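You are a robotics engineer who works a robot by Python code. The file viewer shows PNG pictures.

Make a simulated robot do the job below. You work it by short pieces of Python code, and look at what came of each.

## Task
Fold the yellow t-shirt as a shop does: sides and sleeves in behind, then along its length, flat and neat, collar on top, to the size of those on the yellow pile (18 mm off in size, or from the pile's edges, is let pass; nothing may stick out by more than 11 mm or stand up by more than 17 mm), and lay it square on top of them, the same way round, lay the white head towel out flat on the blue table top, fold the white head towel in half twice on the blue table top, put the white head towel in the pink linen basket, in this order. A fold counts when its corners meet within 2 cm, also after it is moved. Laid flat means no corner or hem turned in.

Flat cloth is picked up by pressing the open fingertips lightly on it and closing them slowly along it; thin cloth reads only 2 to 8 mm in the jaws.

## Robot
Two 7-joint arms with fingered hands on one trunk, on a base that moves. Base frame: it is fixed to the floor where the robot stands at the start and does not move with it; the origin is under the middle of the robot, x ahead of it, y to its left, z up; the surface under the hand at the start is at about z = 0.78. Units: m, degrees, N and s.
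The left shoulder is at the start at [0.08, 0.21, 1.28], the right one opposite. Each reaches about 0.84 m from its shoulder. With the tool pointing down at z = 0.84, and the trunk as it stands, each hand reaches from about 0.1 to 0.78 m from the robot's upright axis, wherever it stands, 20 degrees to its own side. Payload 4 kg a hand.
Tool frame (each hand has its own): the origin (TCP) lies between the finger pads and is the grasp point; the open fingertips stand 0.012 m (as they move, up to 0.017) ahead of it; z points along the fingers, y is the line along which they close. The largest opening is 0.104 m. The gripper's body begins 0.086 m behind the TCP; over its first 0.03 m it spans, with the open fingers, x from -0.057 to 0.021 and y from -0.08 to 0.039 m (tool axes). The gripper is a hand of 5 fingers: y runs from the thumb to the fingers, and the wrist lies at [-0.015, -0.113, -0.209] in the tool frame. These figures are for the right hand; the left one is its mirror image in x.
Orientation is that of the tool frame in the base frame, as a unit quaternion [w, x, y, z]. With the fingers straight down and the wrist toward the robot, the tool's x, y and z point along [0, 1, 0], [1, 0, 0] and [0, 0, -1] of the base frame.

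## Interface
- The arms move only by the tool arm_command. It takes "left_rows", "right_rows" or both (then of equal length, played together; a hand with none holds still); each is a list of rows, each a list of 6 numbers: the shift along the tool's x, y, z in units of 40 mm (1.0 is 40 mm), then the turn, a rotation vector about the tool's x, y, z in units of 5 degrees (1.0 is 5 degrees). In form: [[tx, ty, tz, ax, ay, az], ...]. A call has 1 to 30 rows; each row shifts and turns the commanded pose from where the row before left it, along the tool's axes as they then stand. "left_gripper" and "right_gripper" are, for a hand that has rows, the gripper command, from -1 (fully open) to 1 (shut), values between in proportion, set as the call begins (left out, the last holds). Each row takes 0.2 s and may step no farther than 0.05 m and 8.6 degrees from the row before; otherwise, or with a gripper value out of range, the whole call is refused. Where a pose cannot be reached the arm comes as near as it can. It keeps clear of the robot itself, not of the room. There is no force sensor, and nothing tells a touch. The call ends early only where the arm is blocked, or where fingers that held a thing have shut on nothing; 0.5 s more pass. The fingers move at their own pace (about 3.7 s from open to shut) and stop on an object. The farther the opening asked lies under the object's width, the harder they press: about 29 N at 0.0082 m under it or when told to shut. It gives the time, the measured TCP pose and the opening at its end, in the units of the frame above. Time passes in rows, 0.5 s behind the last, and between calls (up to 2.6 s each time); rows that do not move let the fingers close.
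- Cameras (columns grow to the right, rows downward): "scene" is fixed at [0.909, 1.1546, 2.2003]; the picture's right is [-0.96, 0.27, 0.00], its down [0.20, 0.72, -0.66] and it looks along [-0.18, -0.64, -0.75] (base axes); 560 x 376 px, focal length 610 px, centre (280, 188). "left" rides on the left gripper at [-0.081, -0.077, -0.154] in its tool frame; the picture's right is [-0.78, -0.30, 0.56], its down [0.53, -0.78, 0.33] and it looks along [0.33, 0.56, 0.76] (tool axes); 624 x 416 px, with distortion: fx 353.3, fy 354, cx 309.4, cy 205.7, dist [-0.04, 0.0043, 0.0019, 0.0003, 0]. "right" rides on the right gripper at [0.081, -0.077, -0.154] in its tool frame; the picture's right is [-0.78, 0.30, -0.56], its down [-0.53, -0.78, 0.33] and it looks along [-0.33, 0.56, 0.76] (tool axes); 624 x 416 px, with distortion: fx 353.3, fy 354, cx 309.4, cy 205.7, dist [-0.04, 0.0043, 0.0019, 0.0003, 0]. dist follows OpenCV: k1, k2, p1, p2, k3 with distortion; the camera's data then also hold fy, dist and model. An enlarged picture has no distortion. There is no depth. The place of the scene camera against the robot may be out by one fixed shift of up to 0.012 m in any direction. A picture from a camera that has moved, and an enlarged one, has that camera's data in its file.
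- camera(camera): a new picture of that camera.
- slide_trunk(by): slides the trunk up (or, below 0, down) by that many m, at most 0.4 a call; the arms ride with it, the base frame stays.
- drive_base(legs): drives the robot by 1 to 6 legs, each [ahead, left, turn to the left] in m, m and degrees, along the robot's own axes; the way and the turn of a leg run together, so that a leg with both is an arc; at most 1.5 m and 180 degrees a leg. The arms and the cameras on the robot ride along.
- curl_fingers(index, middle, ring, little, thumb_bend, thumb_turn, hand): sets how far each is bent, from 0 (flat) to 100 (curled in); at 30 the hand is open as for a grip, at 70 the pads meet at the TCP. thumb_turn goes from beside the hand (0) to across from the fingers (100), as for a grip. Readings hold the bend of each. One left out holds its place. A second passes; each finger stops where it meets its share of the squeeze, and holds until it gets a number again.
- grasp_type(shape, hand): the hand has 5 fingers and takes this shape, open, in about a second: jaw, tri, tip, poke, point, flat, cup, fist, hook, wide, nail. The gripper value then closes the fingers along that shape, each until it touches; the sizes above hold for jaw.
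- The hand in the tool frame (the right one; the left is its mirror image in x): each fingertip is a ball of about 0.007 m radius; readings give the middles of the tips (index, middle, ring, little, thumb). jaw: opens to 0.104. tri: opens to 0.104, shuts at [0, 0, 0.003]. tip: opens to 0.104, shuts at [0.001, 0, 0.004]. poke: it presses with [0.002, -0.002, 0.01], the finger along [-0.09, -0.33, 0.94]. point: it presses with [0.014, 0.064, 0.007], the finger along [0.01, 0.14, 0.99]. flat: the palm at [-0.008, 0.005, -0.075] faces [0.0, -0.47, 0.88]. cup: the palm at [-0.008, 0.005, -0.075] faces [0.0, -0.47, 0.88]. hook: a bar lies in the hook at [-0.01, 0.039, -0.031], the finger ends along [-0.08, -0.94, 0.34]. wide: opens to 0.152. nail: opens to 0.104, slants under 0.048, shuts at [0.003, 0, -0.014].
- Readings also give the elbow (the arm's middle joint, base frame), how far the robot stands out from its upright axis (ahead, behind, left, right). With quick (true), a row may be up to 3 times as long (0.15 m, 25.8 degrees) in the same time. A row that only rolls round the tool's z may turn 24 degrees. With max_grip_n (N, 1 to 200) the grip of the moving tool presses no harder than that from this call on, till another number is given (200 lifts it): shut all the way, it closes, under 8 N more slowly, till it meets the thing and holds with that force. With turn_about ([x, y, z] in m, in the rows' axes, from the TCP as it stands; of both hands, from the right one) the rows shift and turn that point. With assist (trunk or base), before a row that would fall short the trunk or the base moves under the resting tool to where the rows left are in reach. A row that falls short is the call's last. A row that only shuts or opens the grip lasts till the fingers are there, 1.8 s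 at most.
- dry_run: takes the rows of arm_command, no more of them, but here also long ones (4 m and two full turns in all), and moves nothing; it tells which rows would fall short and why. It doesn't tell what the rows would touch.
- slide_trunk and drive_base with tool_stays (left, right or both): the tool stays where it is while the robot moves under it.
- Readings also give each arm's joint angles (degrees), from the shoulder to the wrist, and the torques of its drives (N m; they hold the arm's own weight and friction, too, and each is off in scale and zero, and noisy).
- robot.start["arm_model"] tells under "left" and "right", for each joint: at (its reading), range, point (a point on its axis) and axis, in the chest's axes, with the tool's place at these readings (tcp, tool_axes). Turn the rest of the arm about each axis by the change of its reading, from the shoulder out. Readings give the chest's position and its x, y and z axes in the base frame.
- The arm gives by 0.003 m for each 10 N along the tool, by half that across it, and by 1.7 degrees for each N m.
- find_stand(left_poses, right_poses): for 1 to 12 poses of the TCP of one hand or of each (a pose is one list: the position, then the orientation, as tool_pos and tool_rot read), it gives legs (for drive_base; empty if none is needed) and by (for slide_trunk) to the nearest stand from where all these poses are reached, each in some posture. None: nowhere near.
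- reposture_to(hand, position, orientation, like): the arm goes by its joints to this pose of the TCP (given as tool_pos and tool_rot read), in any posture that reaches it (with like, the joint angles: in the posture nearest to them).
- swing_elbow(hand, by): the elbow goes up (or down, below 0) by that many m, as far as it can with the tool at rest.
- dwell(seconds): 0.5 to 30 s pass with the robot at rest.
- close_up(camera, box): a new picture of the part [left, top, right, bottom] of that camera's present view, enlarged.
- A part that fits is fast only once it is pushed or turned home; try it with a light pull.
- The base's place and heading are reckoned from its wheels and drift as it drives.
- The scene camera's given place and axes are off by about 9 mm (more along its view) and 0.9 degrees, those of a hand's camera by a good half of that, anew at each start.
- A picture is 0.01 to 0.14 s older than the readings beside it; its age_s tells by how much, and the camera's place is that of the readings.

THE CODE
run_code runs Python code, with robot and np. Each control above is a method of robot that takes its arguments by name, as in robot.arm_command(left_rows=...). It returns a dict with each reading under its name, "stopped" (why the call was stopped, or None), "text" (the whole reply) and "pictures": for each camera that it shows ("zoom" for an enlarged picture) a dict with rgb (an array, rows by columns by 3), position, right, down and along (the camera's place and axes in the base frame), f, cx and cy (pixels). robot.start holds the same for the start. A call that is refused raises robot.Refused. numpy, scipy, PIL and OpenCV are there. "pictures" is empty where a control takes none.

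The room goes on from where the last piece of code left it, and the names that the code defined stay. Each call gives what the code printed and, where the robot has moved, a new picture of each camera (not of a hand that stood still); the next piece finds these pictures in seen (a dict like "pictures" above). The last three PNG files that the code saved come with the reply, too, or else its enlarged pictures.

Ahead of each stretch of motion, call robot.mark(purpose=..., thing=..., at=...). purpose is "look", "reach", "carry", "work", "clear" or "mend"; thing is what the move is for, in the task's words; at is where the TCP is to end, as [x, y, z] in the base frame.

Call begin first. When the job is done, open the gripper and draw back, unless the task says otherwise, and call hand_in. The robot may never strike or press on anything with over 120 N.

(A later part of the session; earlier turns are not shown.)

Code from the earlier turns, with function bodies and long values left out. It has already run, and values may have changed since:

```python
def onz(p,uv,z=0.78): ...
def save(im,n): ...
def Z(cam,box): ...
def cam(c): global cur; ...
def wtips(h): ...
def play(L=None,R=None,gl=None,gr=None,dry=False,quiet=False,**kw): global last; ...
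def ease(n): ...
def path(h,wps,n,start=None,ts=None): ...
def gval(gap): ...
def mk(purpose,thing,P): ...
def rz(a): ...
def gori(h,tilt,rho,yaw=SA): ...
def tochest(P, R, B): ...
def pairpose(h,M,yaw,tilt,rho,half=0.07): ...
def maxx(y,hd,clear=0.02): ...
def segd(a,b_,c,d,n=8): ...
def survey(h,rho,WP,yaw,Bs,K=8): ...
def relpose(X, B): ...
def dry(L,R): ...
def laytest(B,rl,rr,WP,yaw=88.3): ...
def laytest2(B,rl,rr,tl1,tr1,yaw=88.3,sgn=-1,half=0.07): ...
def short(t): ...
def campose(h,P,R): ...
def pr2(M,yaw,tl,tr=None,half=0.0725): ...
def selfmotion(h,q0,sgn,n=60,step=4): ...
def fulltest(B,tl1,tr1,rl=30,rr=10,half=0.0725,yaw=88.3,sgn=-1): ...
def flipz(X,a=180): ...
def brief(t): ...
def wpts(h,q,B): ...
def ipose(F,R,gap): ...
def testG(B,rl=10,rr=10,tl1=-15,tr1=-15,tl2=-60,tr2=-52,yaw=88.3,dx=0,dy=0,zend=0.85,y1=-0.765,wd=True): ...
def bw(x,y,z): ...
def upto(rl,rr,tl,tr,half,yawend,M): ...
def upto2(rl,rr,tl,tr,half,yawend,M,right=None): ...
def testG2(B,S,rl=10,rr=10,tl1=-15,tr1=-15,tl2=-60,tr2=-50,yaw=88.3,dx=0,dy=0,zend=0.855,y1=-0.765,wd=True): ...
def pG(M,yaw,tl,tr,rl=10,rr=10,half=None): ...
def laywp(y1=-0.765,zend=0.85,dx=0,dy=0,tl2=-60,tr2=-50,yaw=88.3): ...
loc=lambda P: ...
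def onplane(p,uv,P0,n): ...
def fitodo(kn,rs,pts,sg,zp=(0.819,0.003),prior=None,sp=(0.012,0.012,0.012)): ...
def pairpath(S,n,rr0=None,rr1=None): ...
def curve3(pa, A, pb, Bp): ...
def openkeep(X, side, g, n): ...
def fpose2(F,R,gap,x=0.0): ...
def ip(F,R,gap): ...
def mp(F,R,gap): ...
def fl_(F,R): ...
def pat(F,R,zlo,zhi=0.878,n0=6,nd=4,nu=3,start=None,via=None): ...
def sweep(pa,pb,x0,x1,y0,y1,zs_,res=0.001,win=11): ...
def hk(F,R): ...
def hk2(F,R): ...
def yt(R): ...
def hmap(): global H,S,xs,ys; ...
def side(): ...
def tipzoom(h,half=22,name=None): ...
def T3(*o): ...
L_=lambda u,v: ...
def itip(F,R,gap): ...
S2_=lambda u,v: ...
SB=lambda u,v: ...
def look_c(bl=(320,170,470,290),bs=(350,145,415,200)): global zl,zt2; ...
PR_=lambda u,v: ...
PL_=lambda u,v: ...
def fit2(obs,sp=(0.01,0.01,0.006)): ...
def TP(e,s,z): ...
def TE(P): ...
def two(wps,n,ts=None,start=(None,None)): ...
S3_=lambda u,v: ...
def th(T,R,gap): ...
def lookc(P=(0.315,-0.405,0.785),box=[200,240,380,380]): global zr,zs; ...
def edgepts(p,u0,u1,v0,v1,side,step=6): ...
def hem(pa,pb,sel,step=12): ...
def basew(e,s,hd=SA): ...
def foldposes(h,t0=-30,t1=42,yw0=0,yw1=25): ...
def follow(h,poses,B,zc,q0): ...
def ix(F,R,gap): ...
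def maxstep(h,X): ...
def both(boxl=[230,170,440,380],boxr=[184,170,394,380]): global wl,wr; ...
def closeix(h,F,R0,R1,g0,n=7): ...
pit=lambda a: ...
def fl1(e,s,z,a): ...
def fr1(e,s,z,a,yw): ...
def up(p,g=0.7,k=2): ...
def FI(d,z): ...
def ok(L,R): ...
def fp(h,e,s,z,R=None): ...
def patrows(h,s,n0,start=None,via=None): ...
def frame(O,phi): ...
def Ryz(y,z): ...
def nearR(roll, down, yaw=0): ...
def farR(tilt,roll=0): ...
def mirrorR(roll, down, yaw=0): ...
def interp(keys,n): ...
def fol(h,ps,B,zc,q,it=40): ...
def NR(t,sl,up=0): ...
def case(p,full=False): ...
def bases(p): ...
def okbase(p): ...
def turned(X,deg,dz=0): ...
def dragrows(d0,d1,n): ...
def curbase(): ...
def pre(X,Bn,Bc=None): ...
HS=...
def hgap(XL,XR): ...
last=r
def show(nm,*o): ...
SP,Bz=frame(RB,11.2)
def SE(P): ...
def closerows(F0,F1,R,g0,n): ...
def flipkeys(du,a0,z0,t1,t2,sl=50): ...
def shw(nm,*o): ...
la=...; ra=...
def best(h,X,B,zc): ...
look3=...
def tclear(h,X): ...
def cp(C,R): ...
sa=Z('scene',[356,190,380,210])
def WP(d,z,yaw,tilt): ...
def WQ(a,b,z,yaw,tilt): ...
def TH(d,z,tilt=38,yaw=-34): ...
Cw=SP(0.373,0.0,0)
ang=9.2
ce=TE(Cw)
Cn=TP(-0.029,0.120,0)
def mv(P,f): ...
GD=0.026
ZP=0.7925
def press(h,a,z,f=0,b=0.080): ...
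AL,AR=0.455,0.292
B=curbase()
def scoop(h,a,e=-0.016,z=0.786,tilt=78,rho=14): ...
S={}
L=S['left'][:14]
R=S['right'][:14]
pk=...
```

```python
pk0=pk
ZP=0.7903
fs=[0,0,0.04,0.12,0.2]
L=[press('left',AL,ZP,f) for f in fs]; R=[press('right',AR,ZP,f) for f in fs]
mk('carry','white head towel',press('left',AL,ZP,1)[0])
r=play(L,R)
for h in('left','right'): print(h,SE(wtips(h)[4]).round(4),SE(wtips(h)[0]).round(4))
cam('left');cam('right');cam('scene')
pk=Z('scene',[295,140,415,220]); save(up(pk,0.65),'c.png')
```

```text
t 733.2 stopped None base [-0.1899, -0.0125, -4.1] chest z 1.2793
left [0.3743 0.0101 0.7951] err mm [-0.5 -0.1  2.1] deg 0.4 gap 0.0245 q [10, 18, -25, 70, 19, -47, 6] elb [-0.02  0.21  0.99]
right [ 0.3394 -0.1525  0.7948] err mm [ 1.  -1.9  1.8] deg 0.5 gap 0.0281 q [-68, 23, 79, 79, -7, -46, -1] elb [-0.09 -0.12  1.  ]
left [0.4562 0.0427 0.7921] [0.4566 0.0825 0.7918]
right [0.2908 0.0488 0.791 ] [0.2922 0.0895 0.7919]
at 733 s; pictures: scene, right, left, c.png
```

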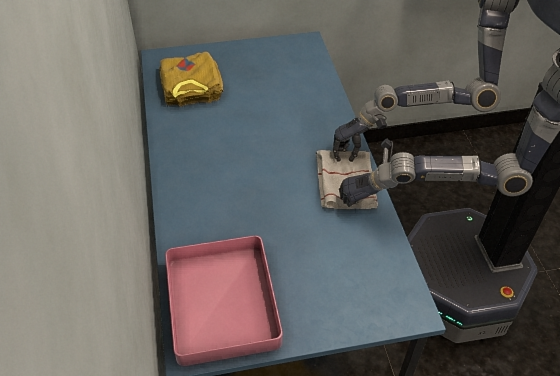

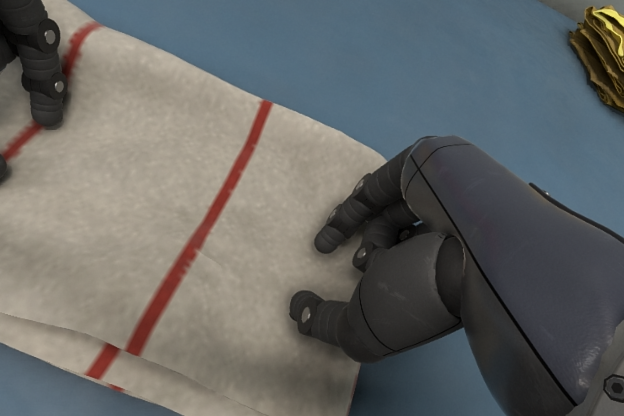

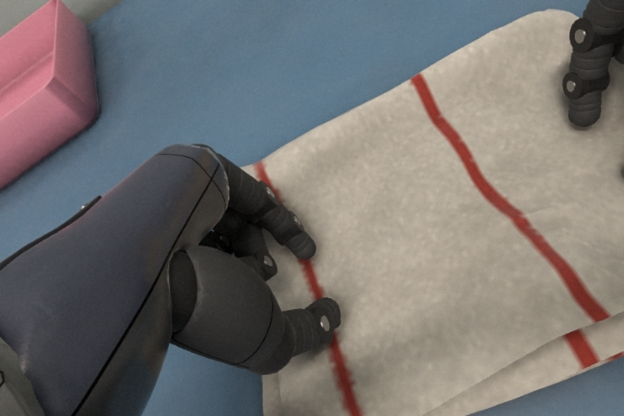

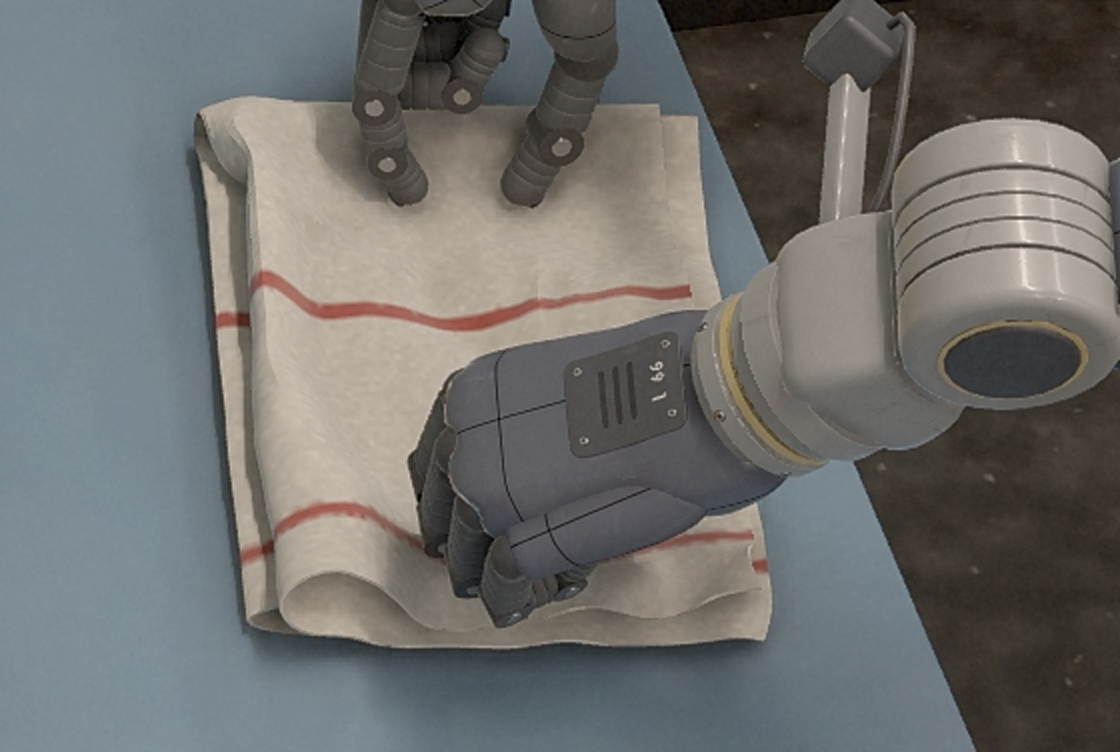

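```python
fs=0.2+0.8*np.array(ease(10))
L=[press('left',AL,ZP,f) for f in fs]; R=[press('right',AR,ZP,f) for f in fs]
r=play(L,R)
for h in('left','right'): print(h,np.round(TE(wtips(h)[4]),4),np.round(TE(wtips(h)[0]),4))
cam('left');cam('right');cam('scene')
pk=Z('scene',[310,140,430,220]); save(up(pk,0.65),'c.png')
```

```text
t 735.7 stopped None base [-0.19, -0.0125, -4.1] chest z 1.2795
left [0.3024 0.0277 0.7952] err mm [-0.9 -0.   2.2] deg 0.2 gap 0.0236 q [11, 2, -23, 87, 7, -48, 13] elb [-0.1   0.2   0.98]
right [ 0.2879 -0.1382  0.7933] err mm [ 0.  -1.8  0.3] deg 0.2 gap 0.0175 q [-91, 8, 87, 87, 3, -48, 6] elb [-0.14 -0.18  0.98]
left [0.0346 0.2017 0.7923] [0.0743 0.1994 0.7918]
right [0.0383 0.0367 0.7927] [0.0618 0.0356 0.7906]
at 736 s; pictures: scene, right, left, c.png
```

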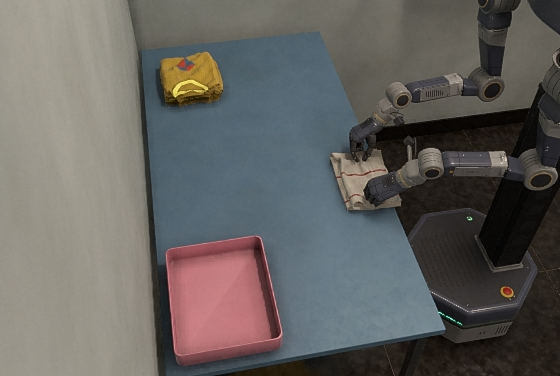

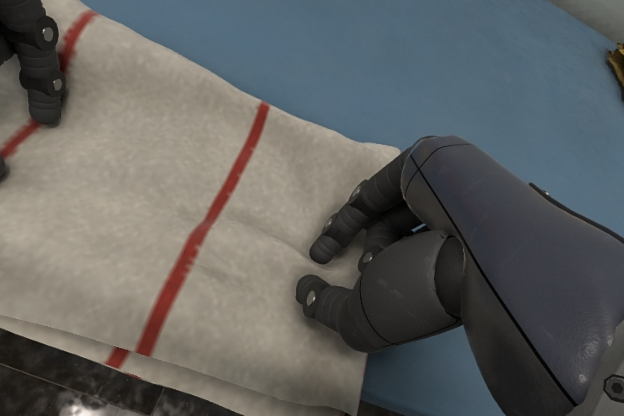

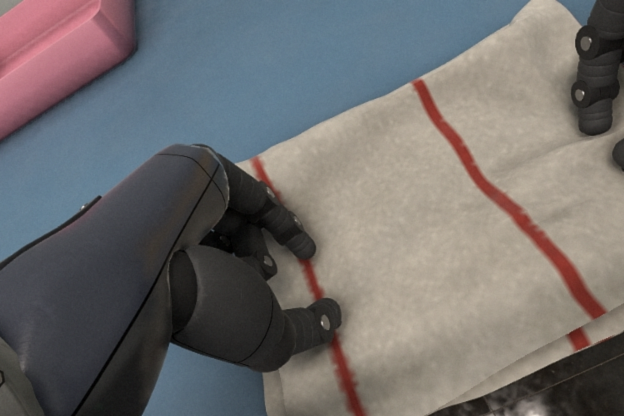

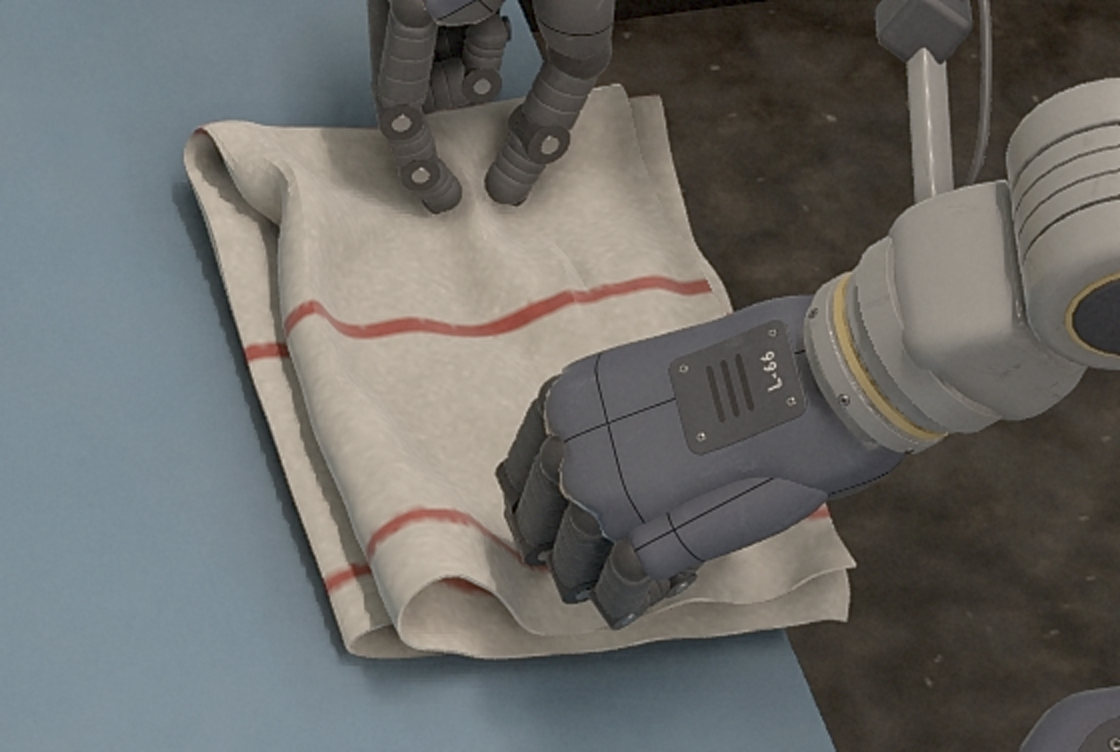

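```python
L=[press('left',AL,z,1) for z in(0.797,0.808,0.82)]
R=[press('right',AR,z,1) for z in(0.7912,0.7915,0.797)]
mk('clear','white head towel',L[-1][0])
r=play(L,R,gr=gval(0.029))
for h in('left','right'): print(h,np.round(TE(wtips(h)[4]),4),np.round(TE(wtips(h)[0]),4))
GS=0.048
def pre(h,ag):
    s=TE(mv(SP(ag,0,0),1))[1]
    w=[(TP(-0.005,s,0.845),gori(h,22,14)),(TP(-0.05,s,0.835),gori(h,50,14)),scoop(h,ag,-0.078,0.805,70),scoop(h,ag,-0.074,0.790,76)]
    if h=='right': w=[press(h,AR,0.822,1)]+w
    return path(h,w,15)
L=pre('left',0.452); R=pre('right',0.282)
for h,X in(('left',L),('right',R)): print([tuple(np.round(TE(x[0]+x[1].apply([0,-0.032,0.0035])),3)[[0,2]].tolist()) for x in X])
print(min(hgap(a,b) for a,b in zip(L,R)))
if ok(L,R):
    mk('reach','white head towel',L[-1][0])
    r=play(L,R,gl=gval(GS),gr=gval(GS))
    cam('left');cam('right');cam('scene')
    save(up(Z('left',[230,130,624,393]),0.65),'a.png'); save(up(Z('right',[0,130,394,393]),0.65),'b.png')
    pk=Z('scene',[310,140,430,220]); save(up(pk,0.65),'c.png')
```

```text
t 737.6 stopped None base [-0.1899, -0.0125, -4.1] chest z 1.2794
left [0.3027 0.027  0.8233] err mm [-0.6 -0.7  0.6] deg 0.2 gap 0.0248 q [11, 2, -23, 92, 7, -54, 14] elb [-0.1   0.2   0.98]
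right [ 0.287  -0.1379  0.7994] err mm [-0.9 -1.5 -0.3] deg 0.2 gap 0.0191 q [-92, 8, 88, 88, 3, -50, 6] elb [-0.14 -0.19  0.98]
left [0.0341 0.201  0.8205] [0.0747 0.1986 0.8199]
right [0.036  0.0357 0.7975] [0.0625 0.0359 0.7968]
[(0.017, 0.821), (0.008, 0.824), (-0.003, 0.828), (-0.015, 0.83), (-0.027, 0.831), (-0.039, 0.828), (-0.049, 0.823), (-0.058, 0.817), (-0.066, 0.81), (-0.074, 0.803), (-0.082, 0.793), (-0.086, 0.782), (-0.085, 0.773), (-0.082, 0.764), (-0.078, 0.758)]
[(0.017, 0.81), (0.017, 0.822), (0.012, 0.827), (-0.001, 0.83), (-0.019, 0.831), (-0.034, 0.83), (-0.046, 0.825), (-0.056, 0.819), (-0.064, 0.812), (-0.072, 0.804), (-0.081, 0.794), (-0.086, 0.783), (-0.086, 0.773), (-0.082, 0.765), (-0.078, 0.758)]
0.027220476781232628
t 743.0 stopped None base [-0.1899, -0.0125, -4.1] chest z 1.2797
left [0.1735 0.0327 0.7904] err mm [-1.  -0.3  0.4] deg 0.3 gap 0.047 q [11, -12, -27, 36, 2, 89, -3] elb [-0.18  0.19  0.99]
right [ 0.1639 -0.1385  0.7897] err mm [-0.6 -1.9 -0.3] deg 0.3 gap 0.0466 q [27, -14, -24, 37, -18, 89, 5] elb [-0.2  -0.19  0.99]
at 743 s; pictures: scene, right, left, a.png, b.png, c.png
```

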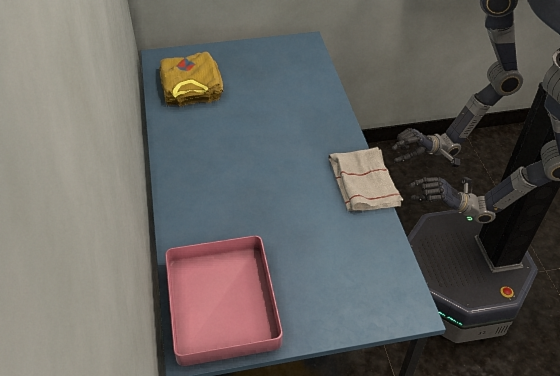

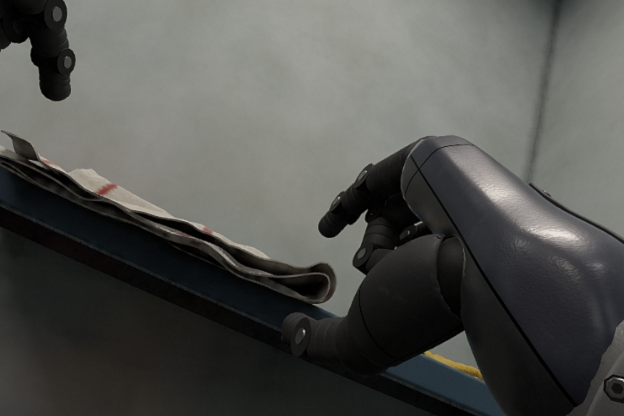

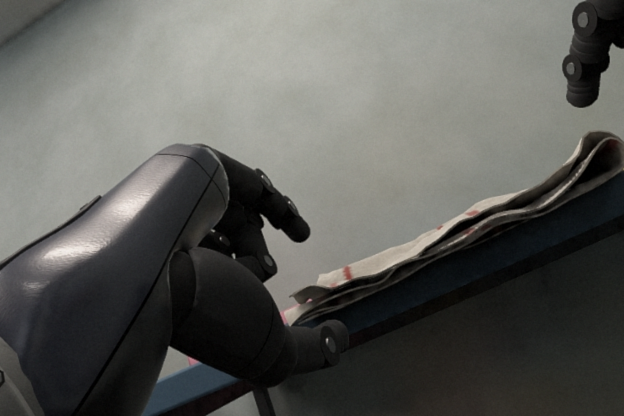

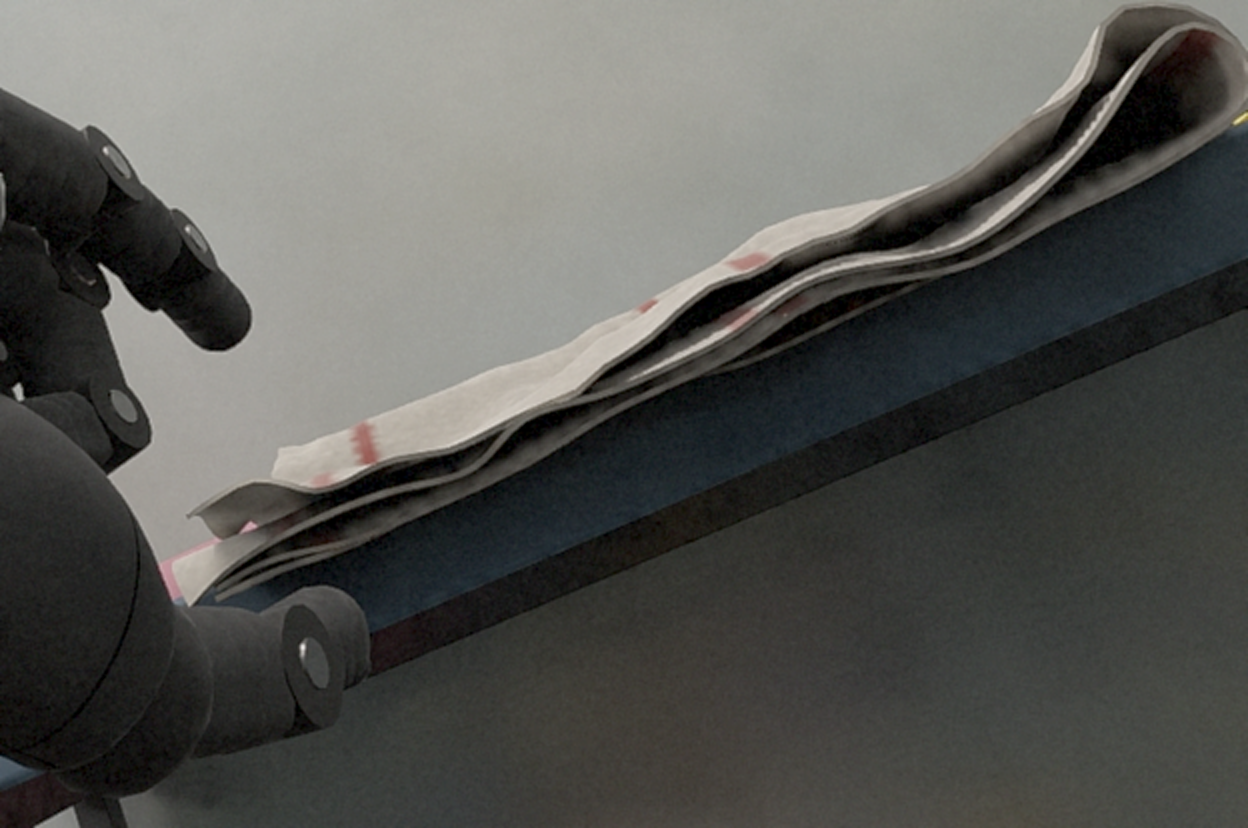

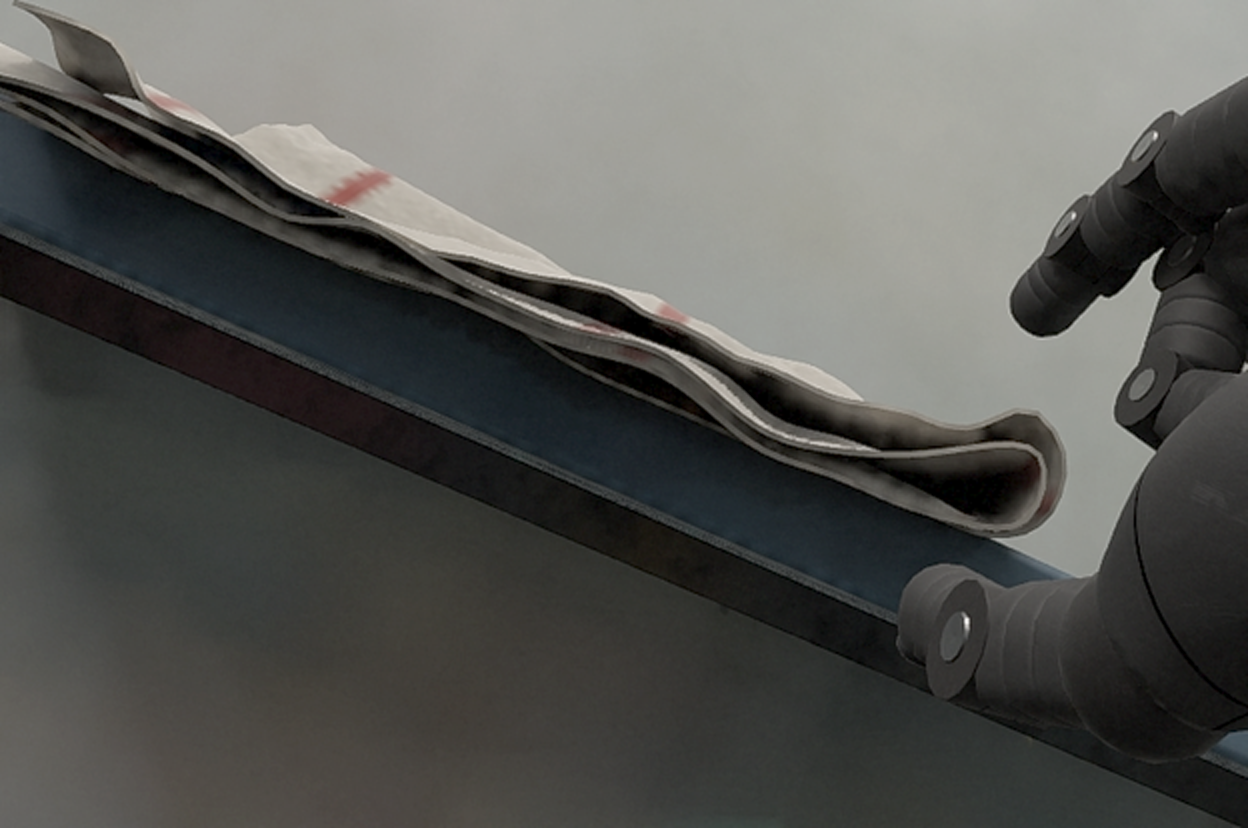

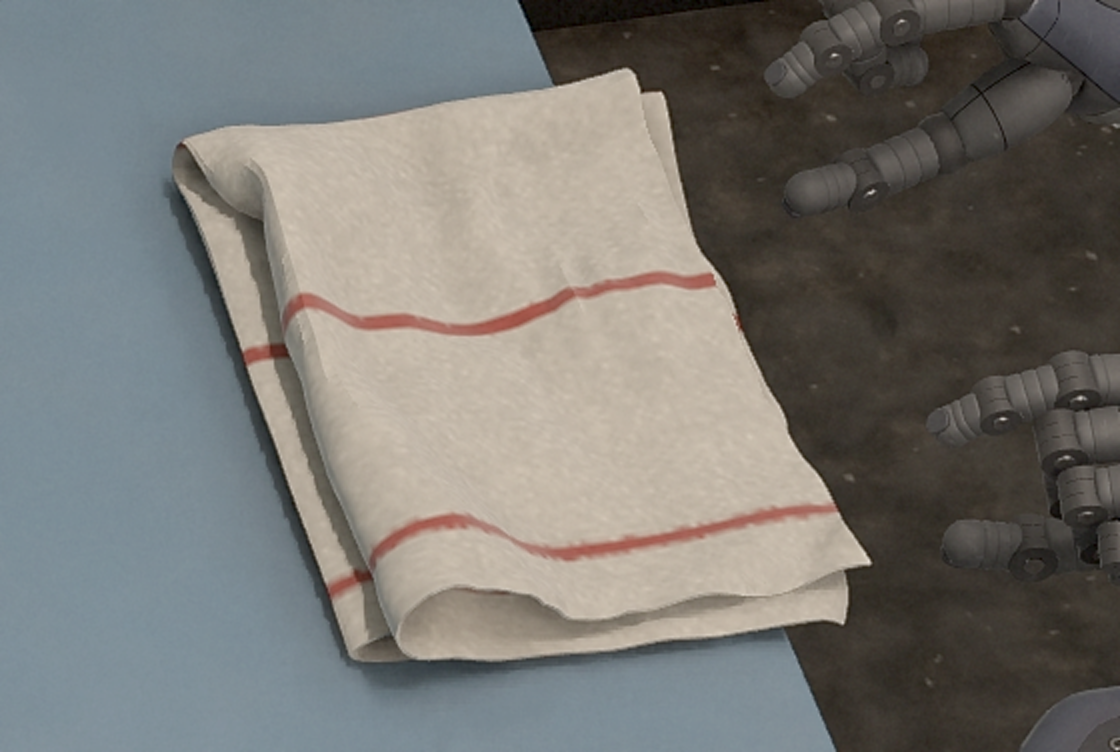

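```python
def sht(nm,*o):
    X=T3(*[(p,np.array(uv)/2) for p,uv in o]); print(nm,np.round(TE(X[0]),4),X[1]); return X[0]
look3(TP(-0.03,0.235,0.79),hl=35,hr=25)
```

```text
at 743 s; pictures: a.png, b.png, c.png
```

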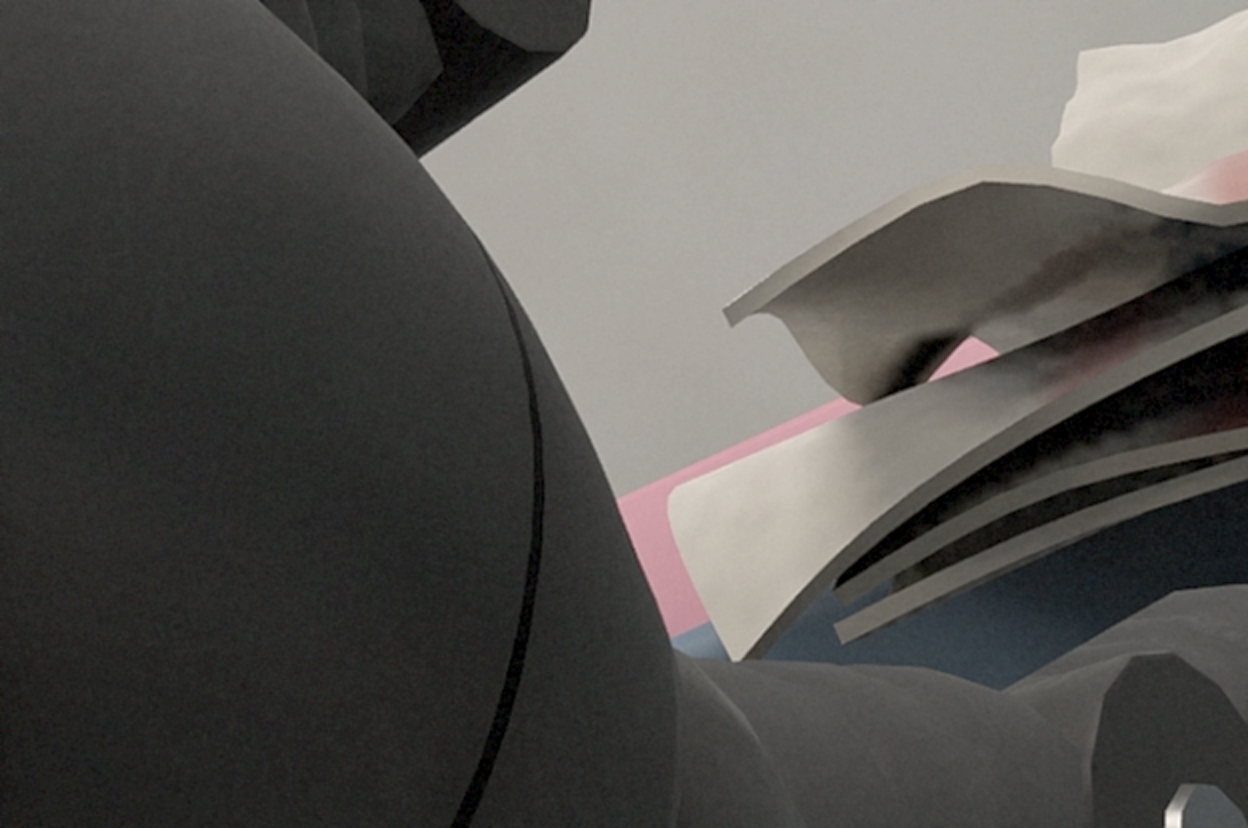

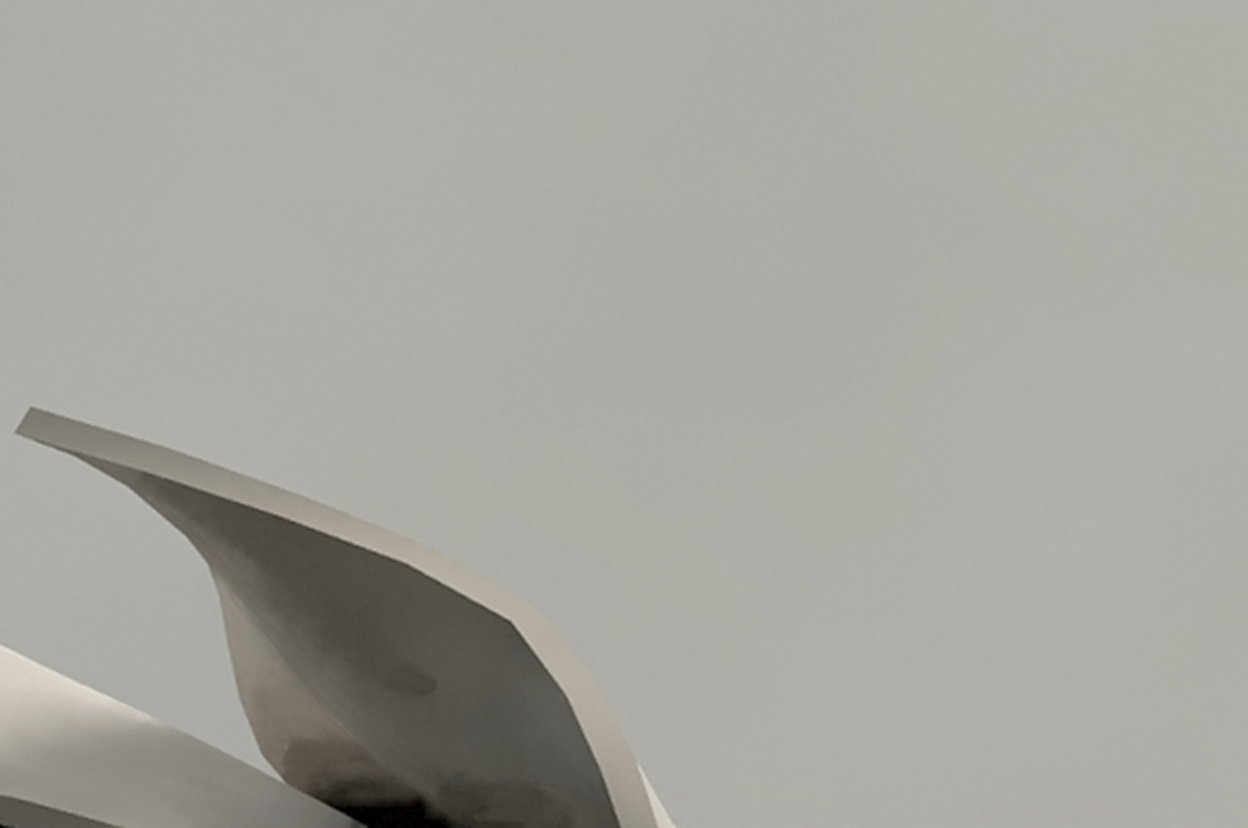

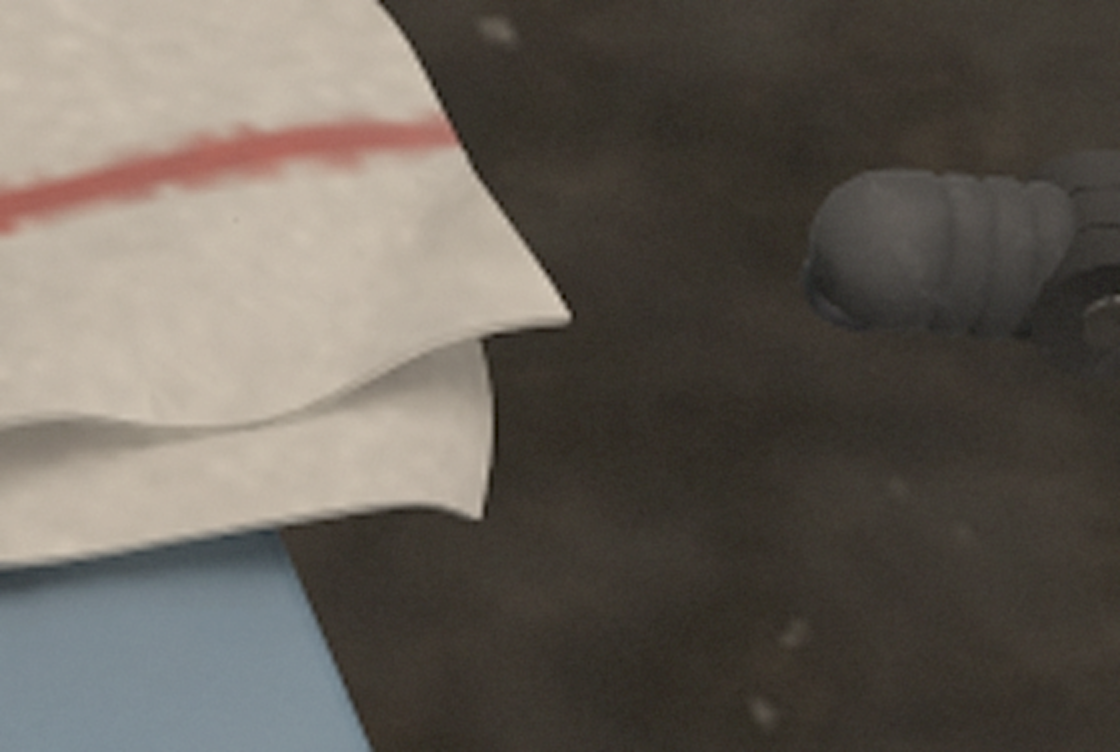

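```python
a=sht('RO',(la,(728,316)),(ra,(23,420)),(sa,(571,318)))
b=sht('RI',(la,(738,662)),(sa,(482,518)))
lw=Z('left',[230,130,624,393]); rw=Z('right',[0,130,394,393])
rq=Z('right',[0,135,60,175]); save(up(rq,0.65),'a.png')
for e in(-0.018,-0.022,-0.026,-0.03):
    o=[]
    for uv in((838,595),(838,633)):
        P0_=np.array(la['position']); P1=onz(la,np.array(uv)/2,0.70); d=P1-P0_; t=(e-TE(P0_)[0])/(TE(P1)[0]-TE(P0_)[0]); o.append(np.round(TE(P0_+t*d),4))
    print(e,o)
sht('RO mid stripe',(lw,(770,265)),(rw,(688,318)),(pk,(714,280)))
sht('RI mid stripe',(lw,(745,320)),(rw,(610,333)),(pk,(738,322)))
sht('outer loop top',(lw,(1150,8)),(rw,(1020,412)),(pk,(633,72)))
sht('inner loop top',(lw,(1195,28)),(rw,(1005,447)),(pk,(663,95)))
```

```text
RO [-0.0312  0.2282  0.7927] [0.7 0.3 0.9]
RI [-0.0211  0.238   0.7757] [1. 1.]
-0.018 [array([-0.018 ,  0.2311,  0.7776]), array([-0.018 ,  0.2319,  0.7756])]
-0.022 [array([-0.022 ,  0.2299,  0.7773]), array([-0.022 ,  0.2307,  0.7754])]
-0.026 [array([-0.026 ,  0.2287,  0.777 ]), array([-0.026 ,  0.2294,  0.7751])]
-0.03 [array([-0.03  ,  0.2274,  0.7767]), array([-0.03  ,  0.2282,  0.7748])]
RO mid stripe [-0.0207  0.0923  0.7921] [1.6 3.  1.5]
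RI mid stripe [-0.0268  0.1042  0.7824] [0.8 2.4 1.8]
outer loop top [-0.0176  0.0076  0.8073] [4.1 5.2 2.1]
inner loop top [-0.0291  0.0109  0.797 ] [3.8 5.1 2.1]
at 743 s; pictures: a.png
```

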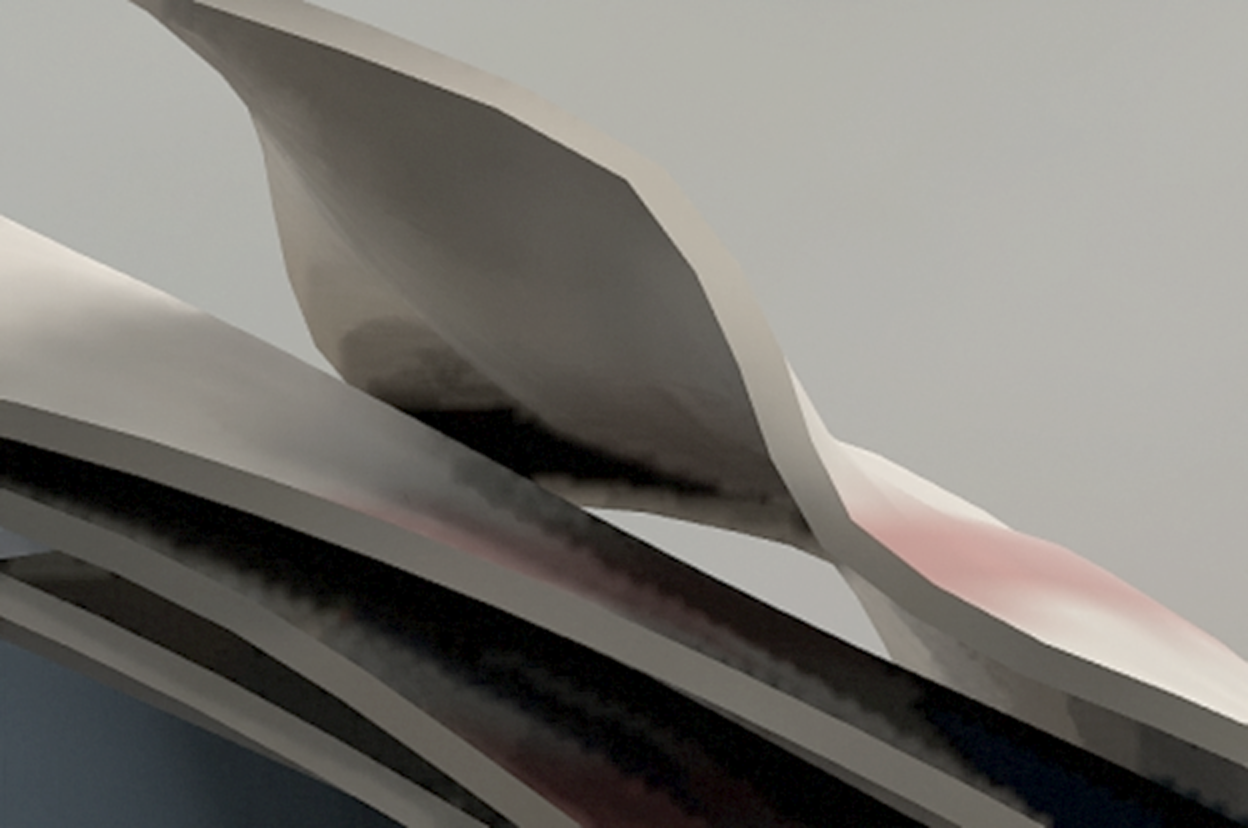

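```python
l1=Z('left',[430,175,550,255]); r1=Z('right',[150,215,270,295])
save(up(l1,0.45),'a.png'); save(up(r1,0.45),'b.png')
r2=Z('right',[240,240,345,310]); save(up(r2,0.45),'c.png')
print(np.round(TE(np.array(l1['position'])),3),np.round(TE(np.array(r1['position'])),3))
```

```text
[-0.26   0.156  0.759] [-0.258  0.072  0.753]
at 743 s; pictures: a.png, b.png, c.png
```

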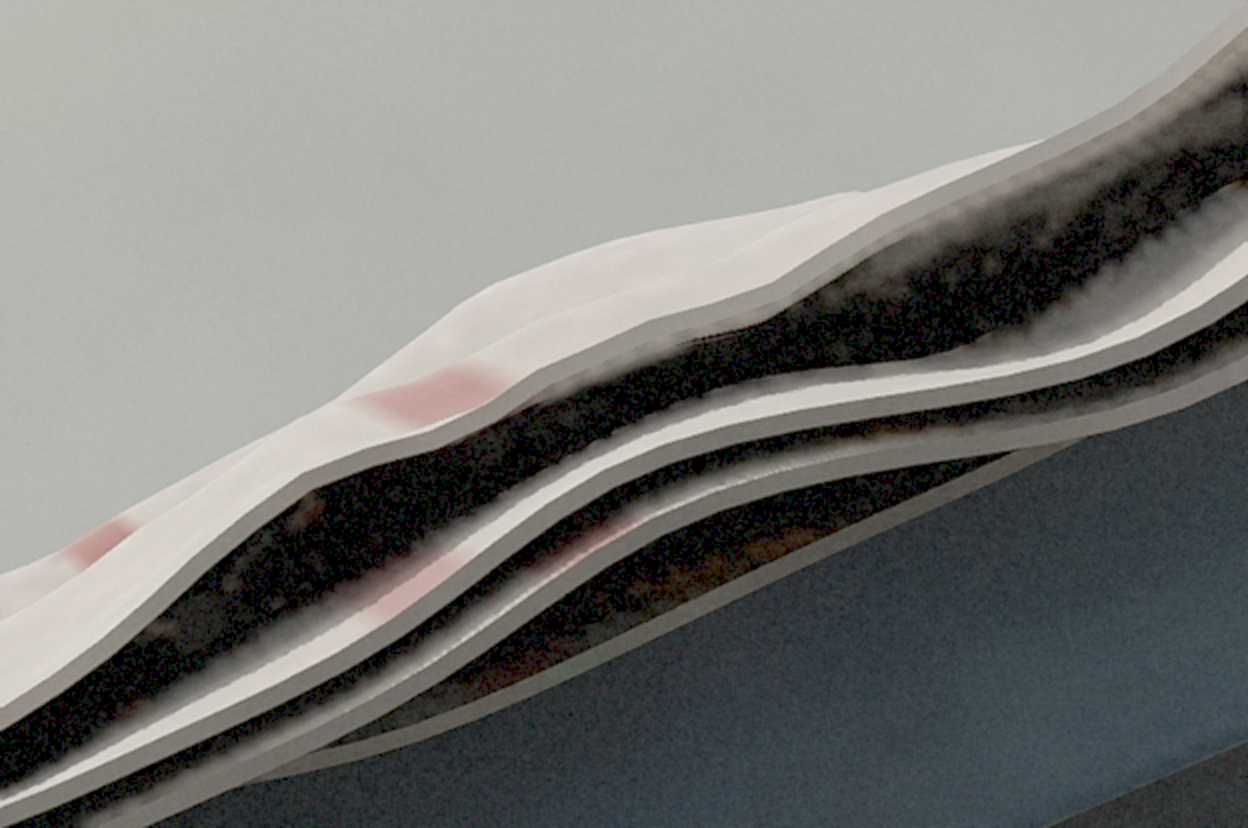

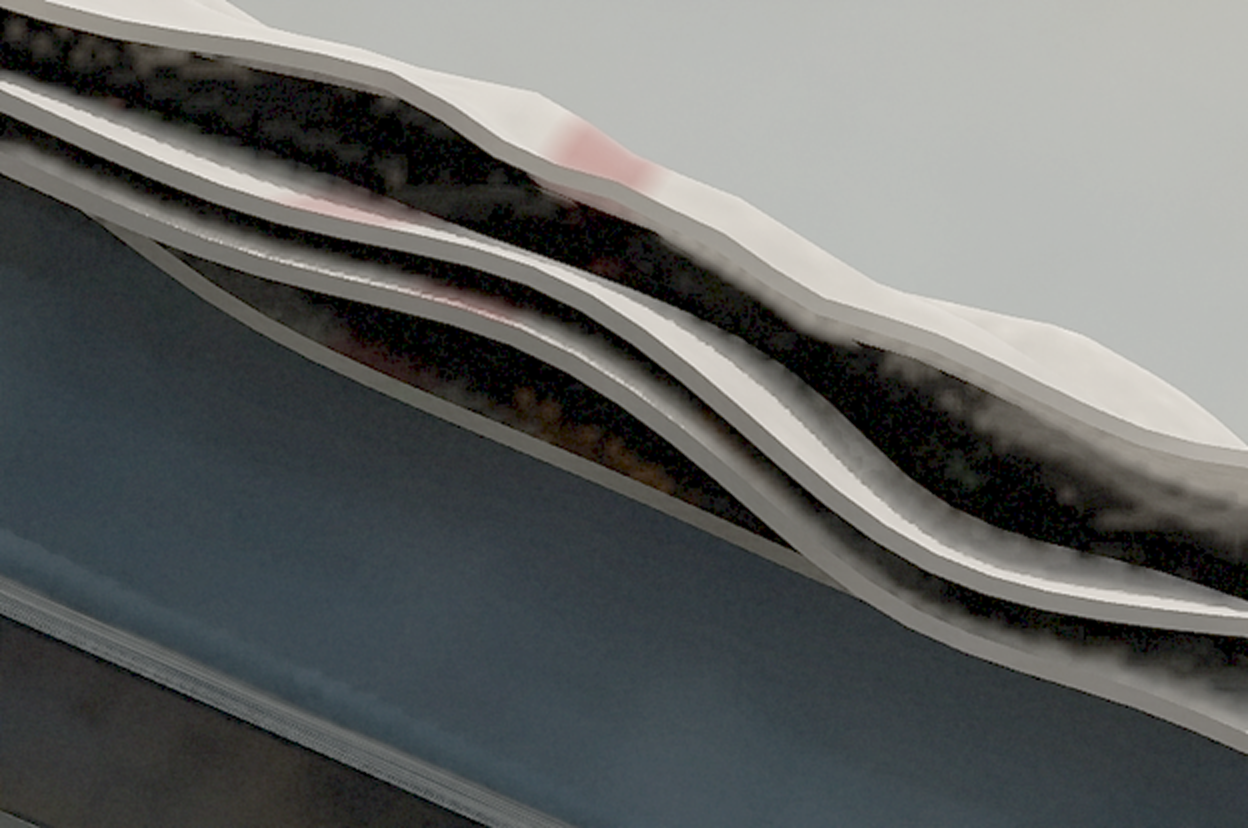

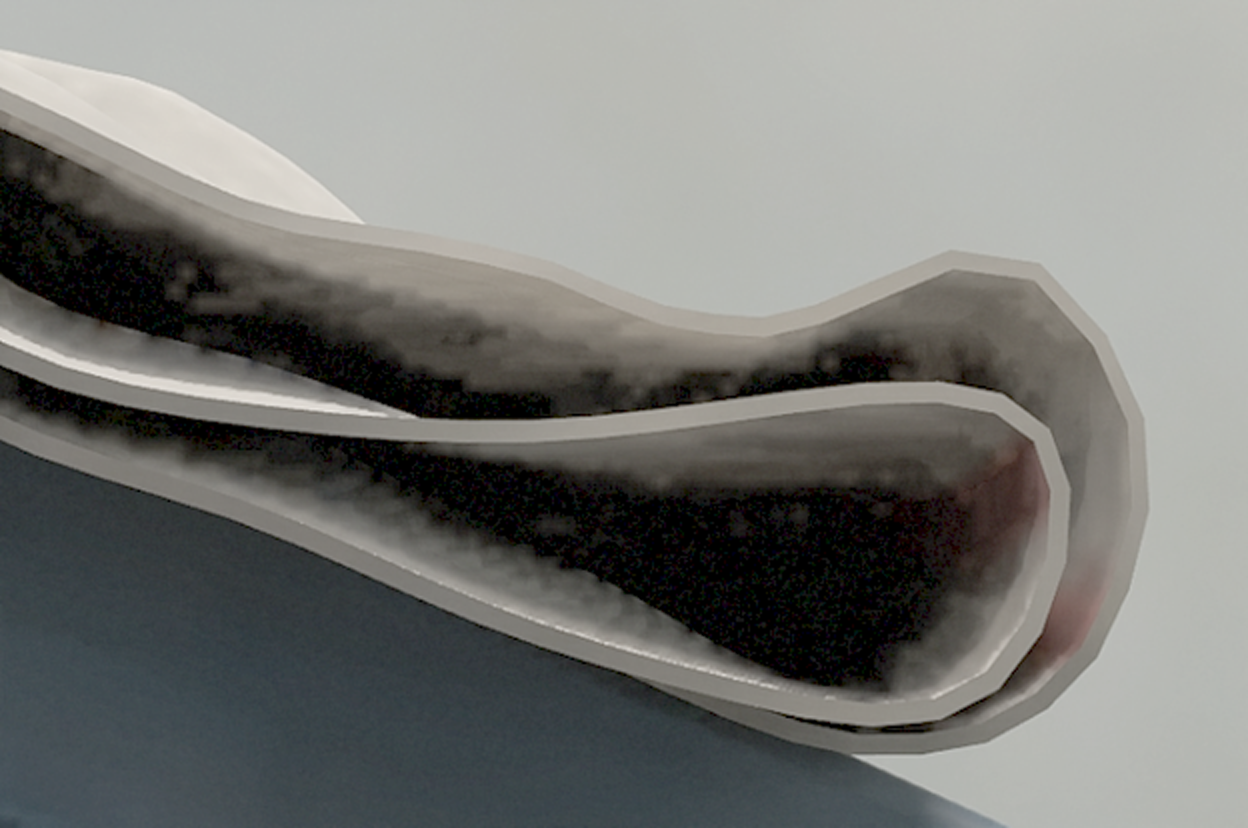

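```python
sht('LB',(l1,(520,690)),(r1,(385,383)))
sht('LT',(l1,(600,553)),(r1,(472,318)))
sht('RI',(l1,(420,607)),(r1,(352,228)))
sht('RO',(l1,(468,420)),(r1,(600,188)))
l2=Z('left',[564,120,624,180]); 
l2=Z('left',[534,120,624,180]); save(up(l2,0.45),'a.png')
l3=Z('left',[300,265,390,325]); save(up(l3,0.45),'b.png')
r3=Z('right',[0,140,90,200]); save(up(r3,0.45),'c.png')
```

```text
LB [-0.0114  0.0997  0.7758] [0. 0.]
LT [-0.0273  0.0952  0.78  ] [0. 0.]
RI [-0.0224  0.1048  0.7823] [0.3 0.3]
RO [-0.0109  0.0935  0.7929] [0.2 0.2]
at 743 s; pictures: a.png, b.png, c.png
```

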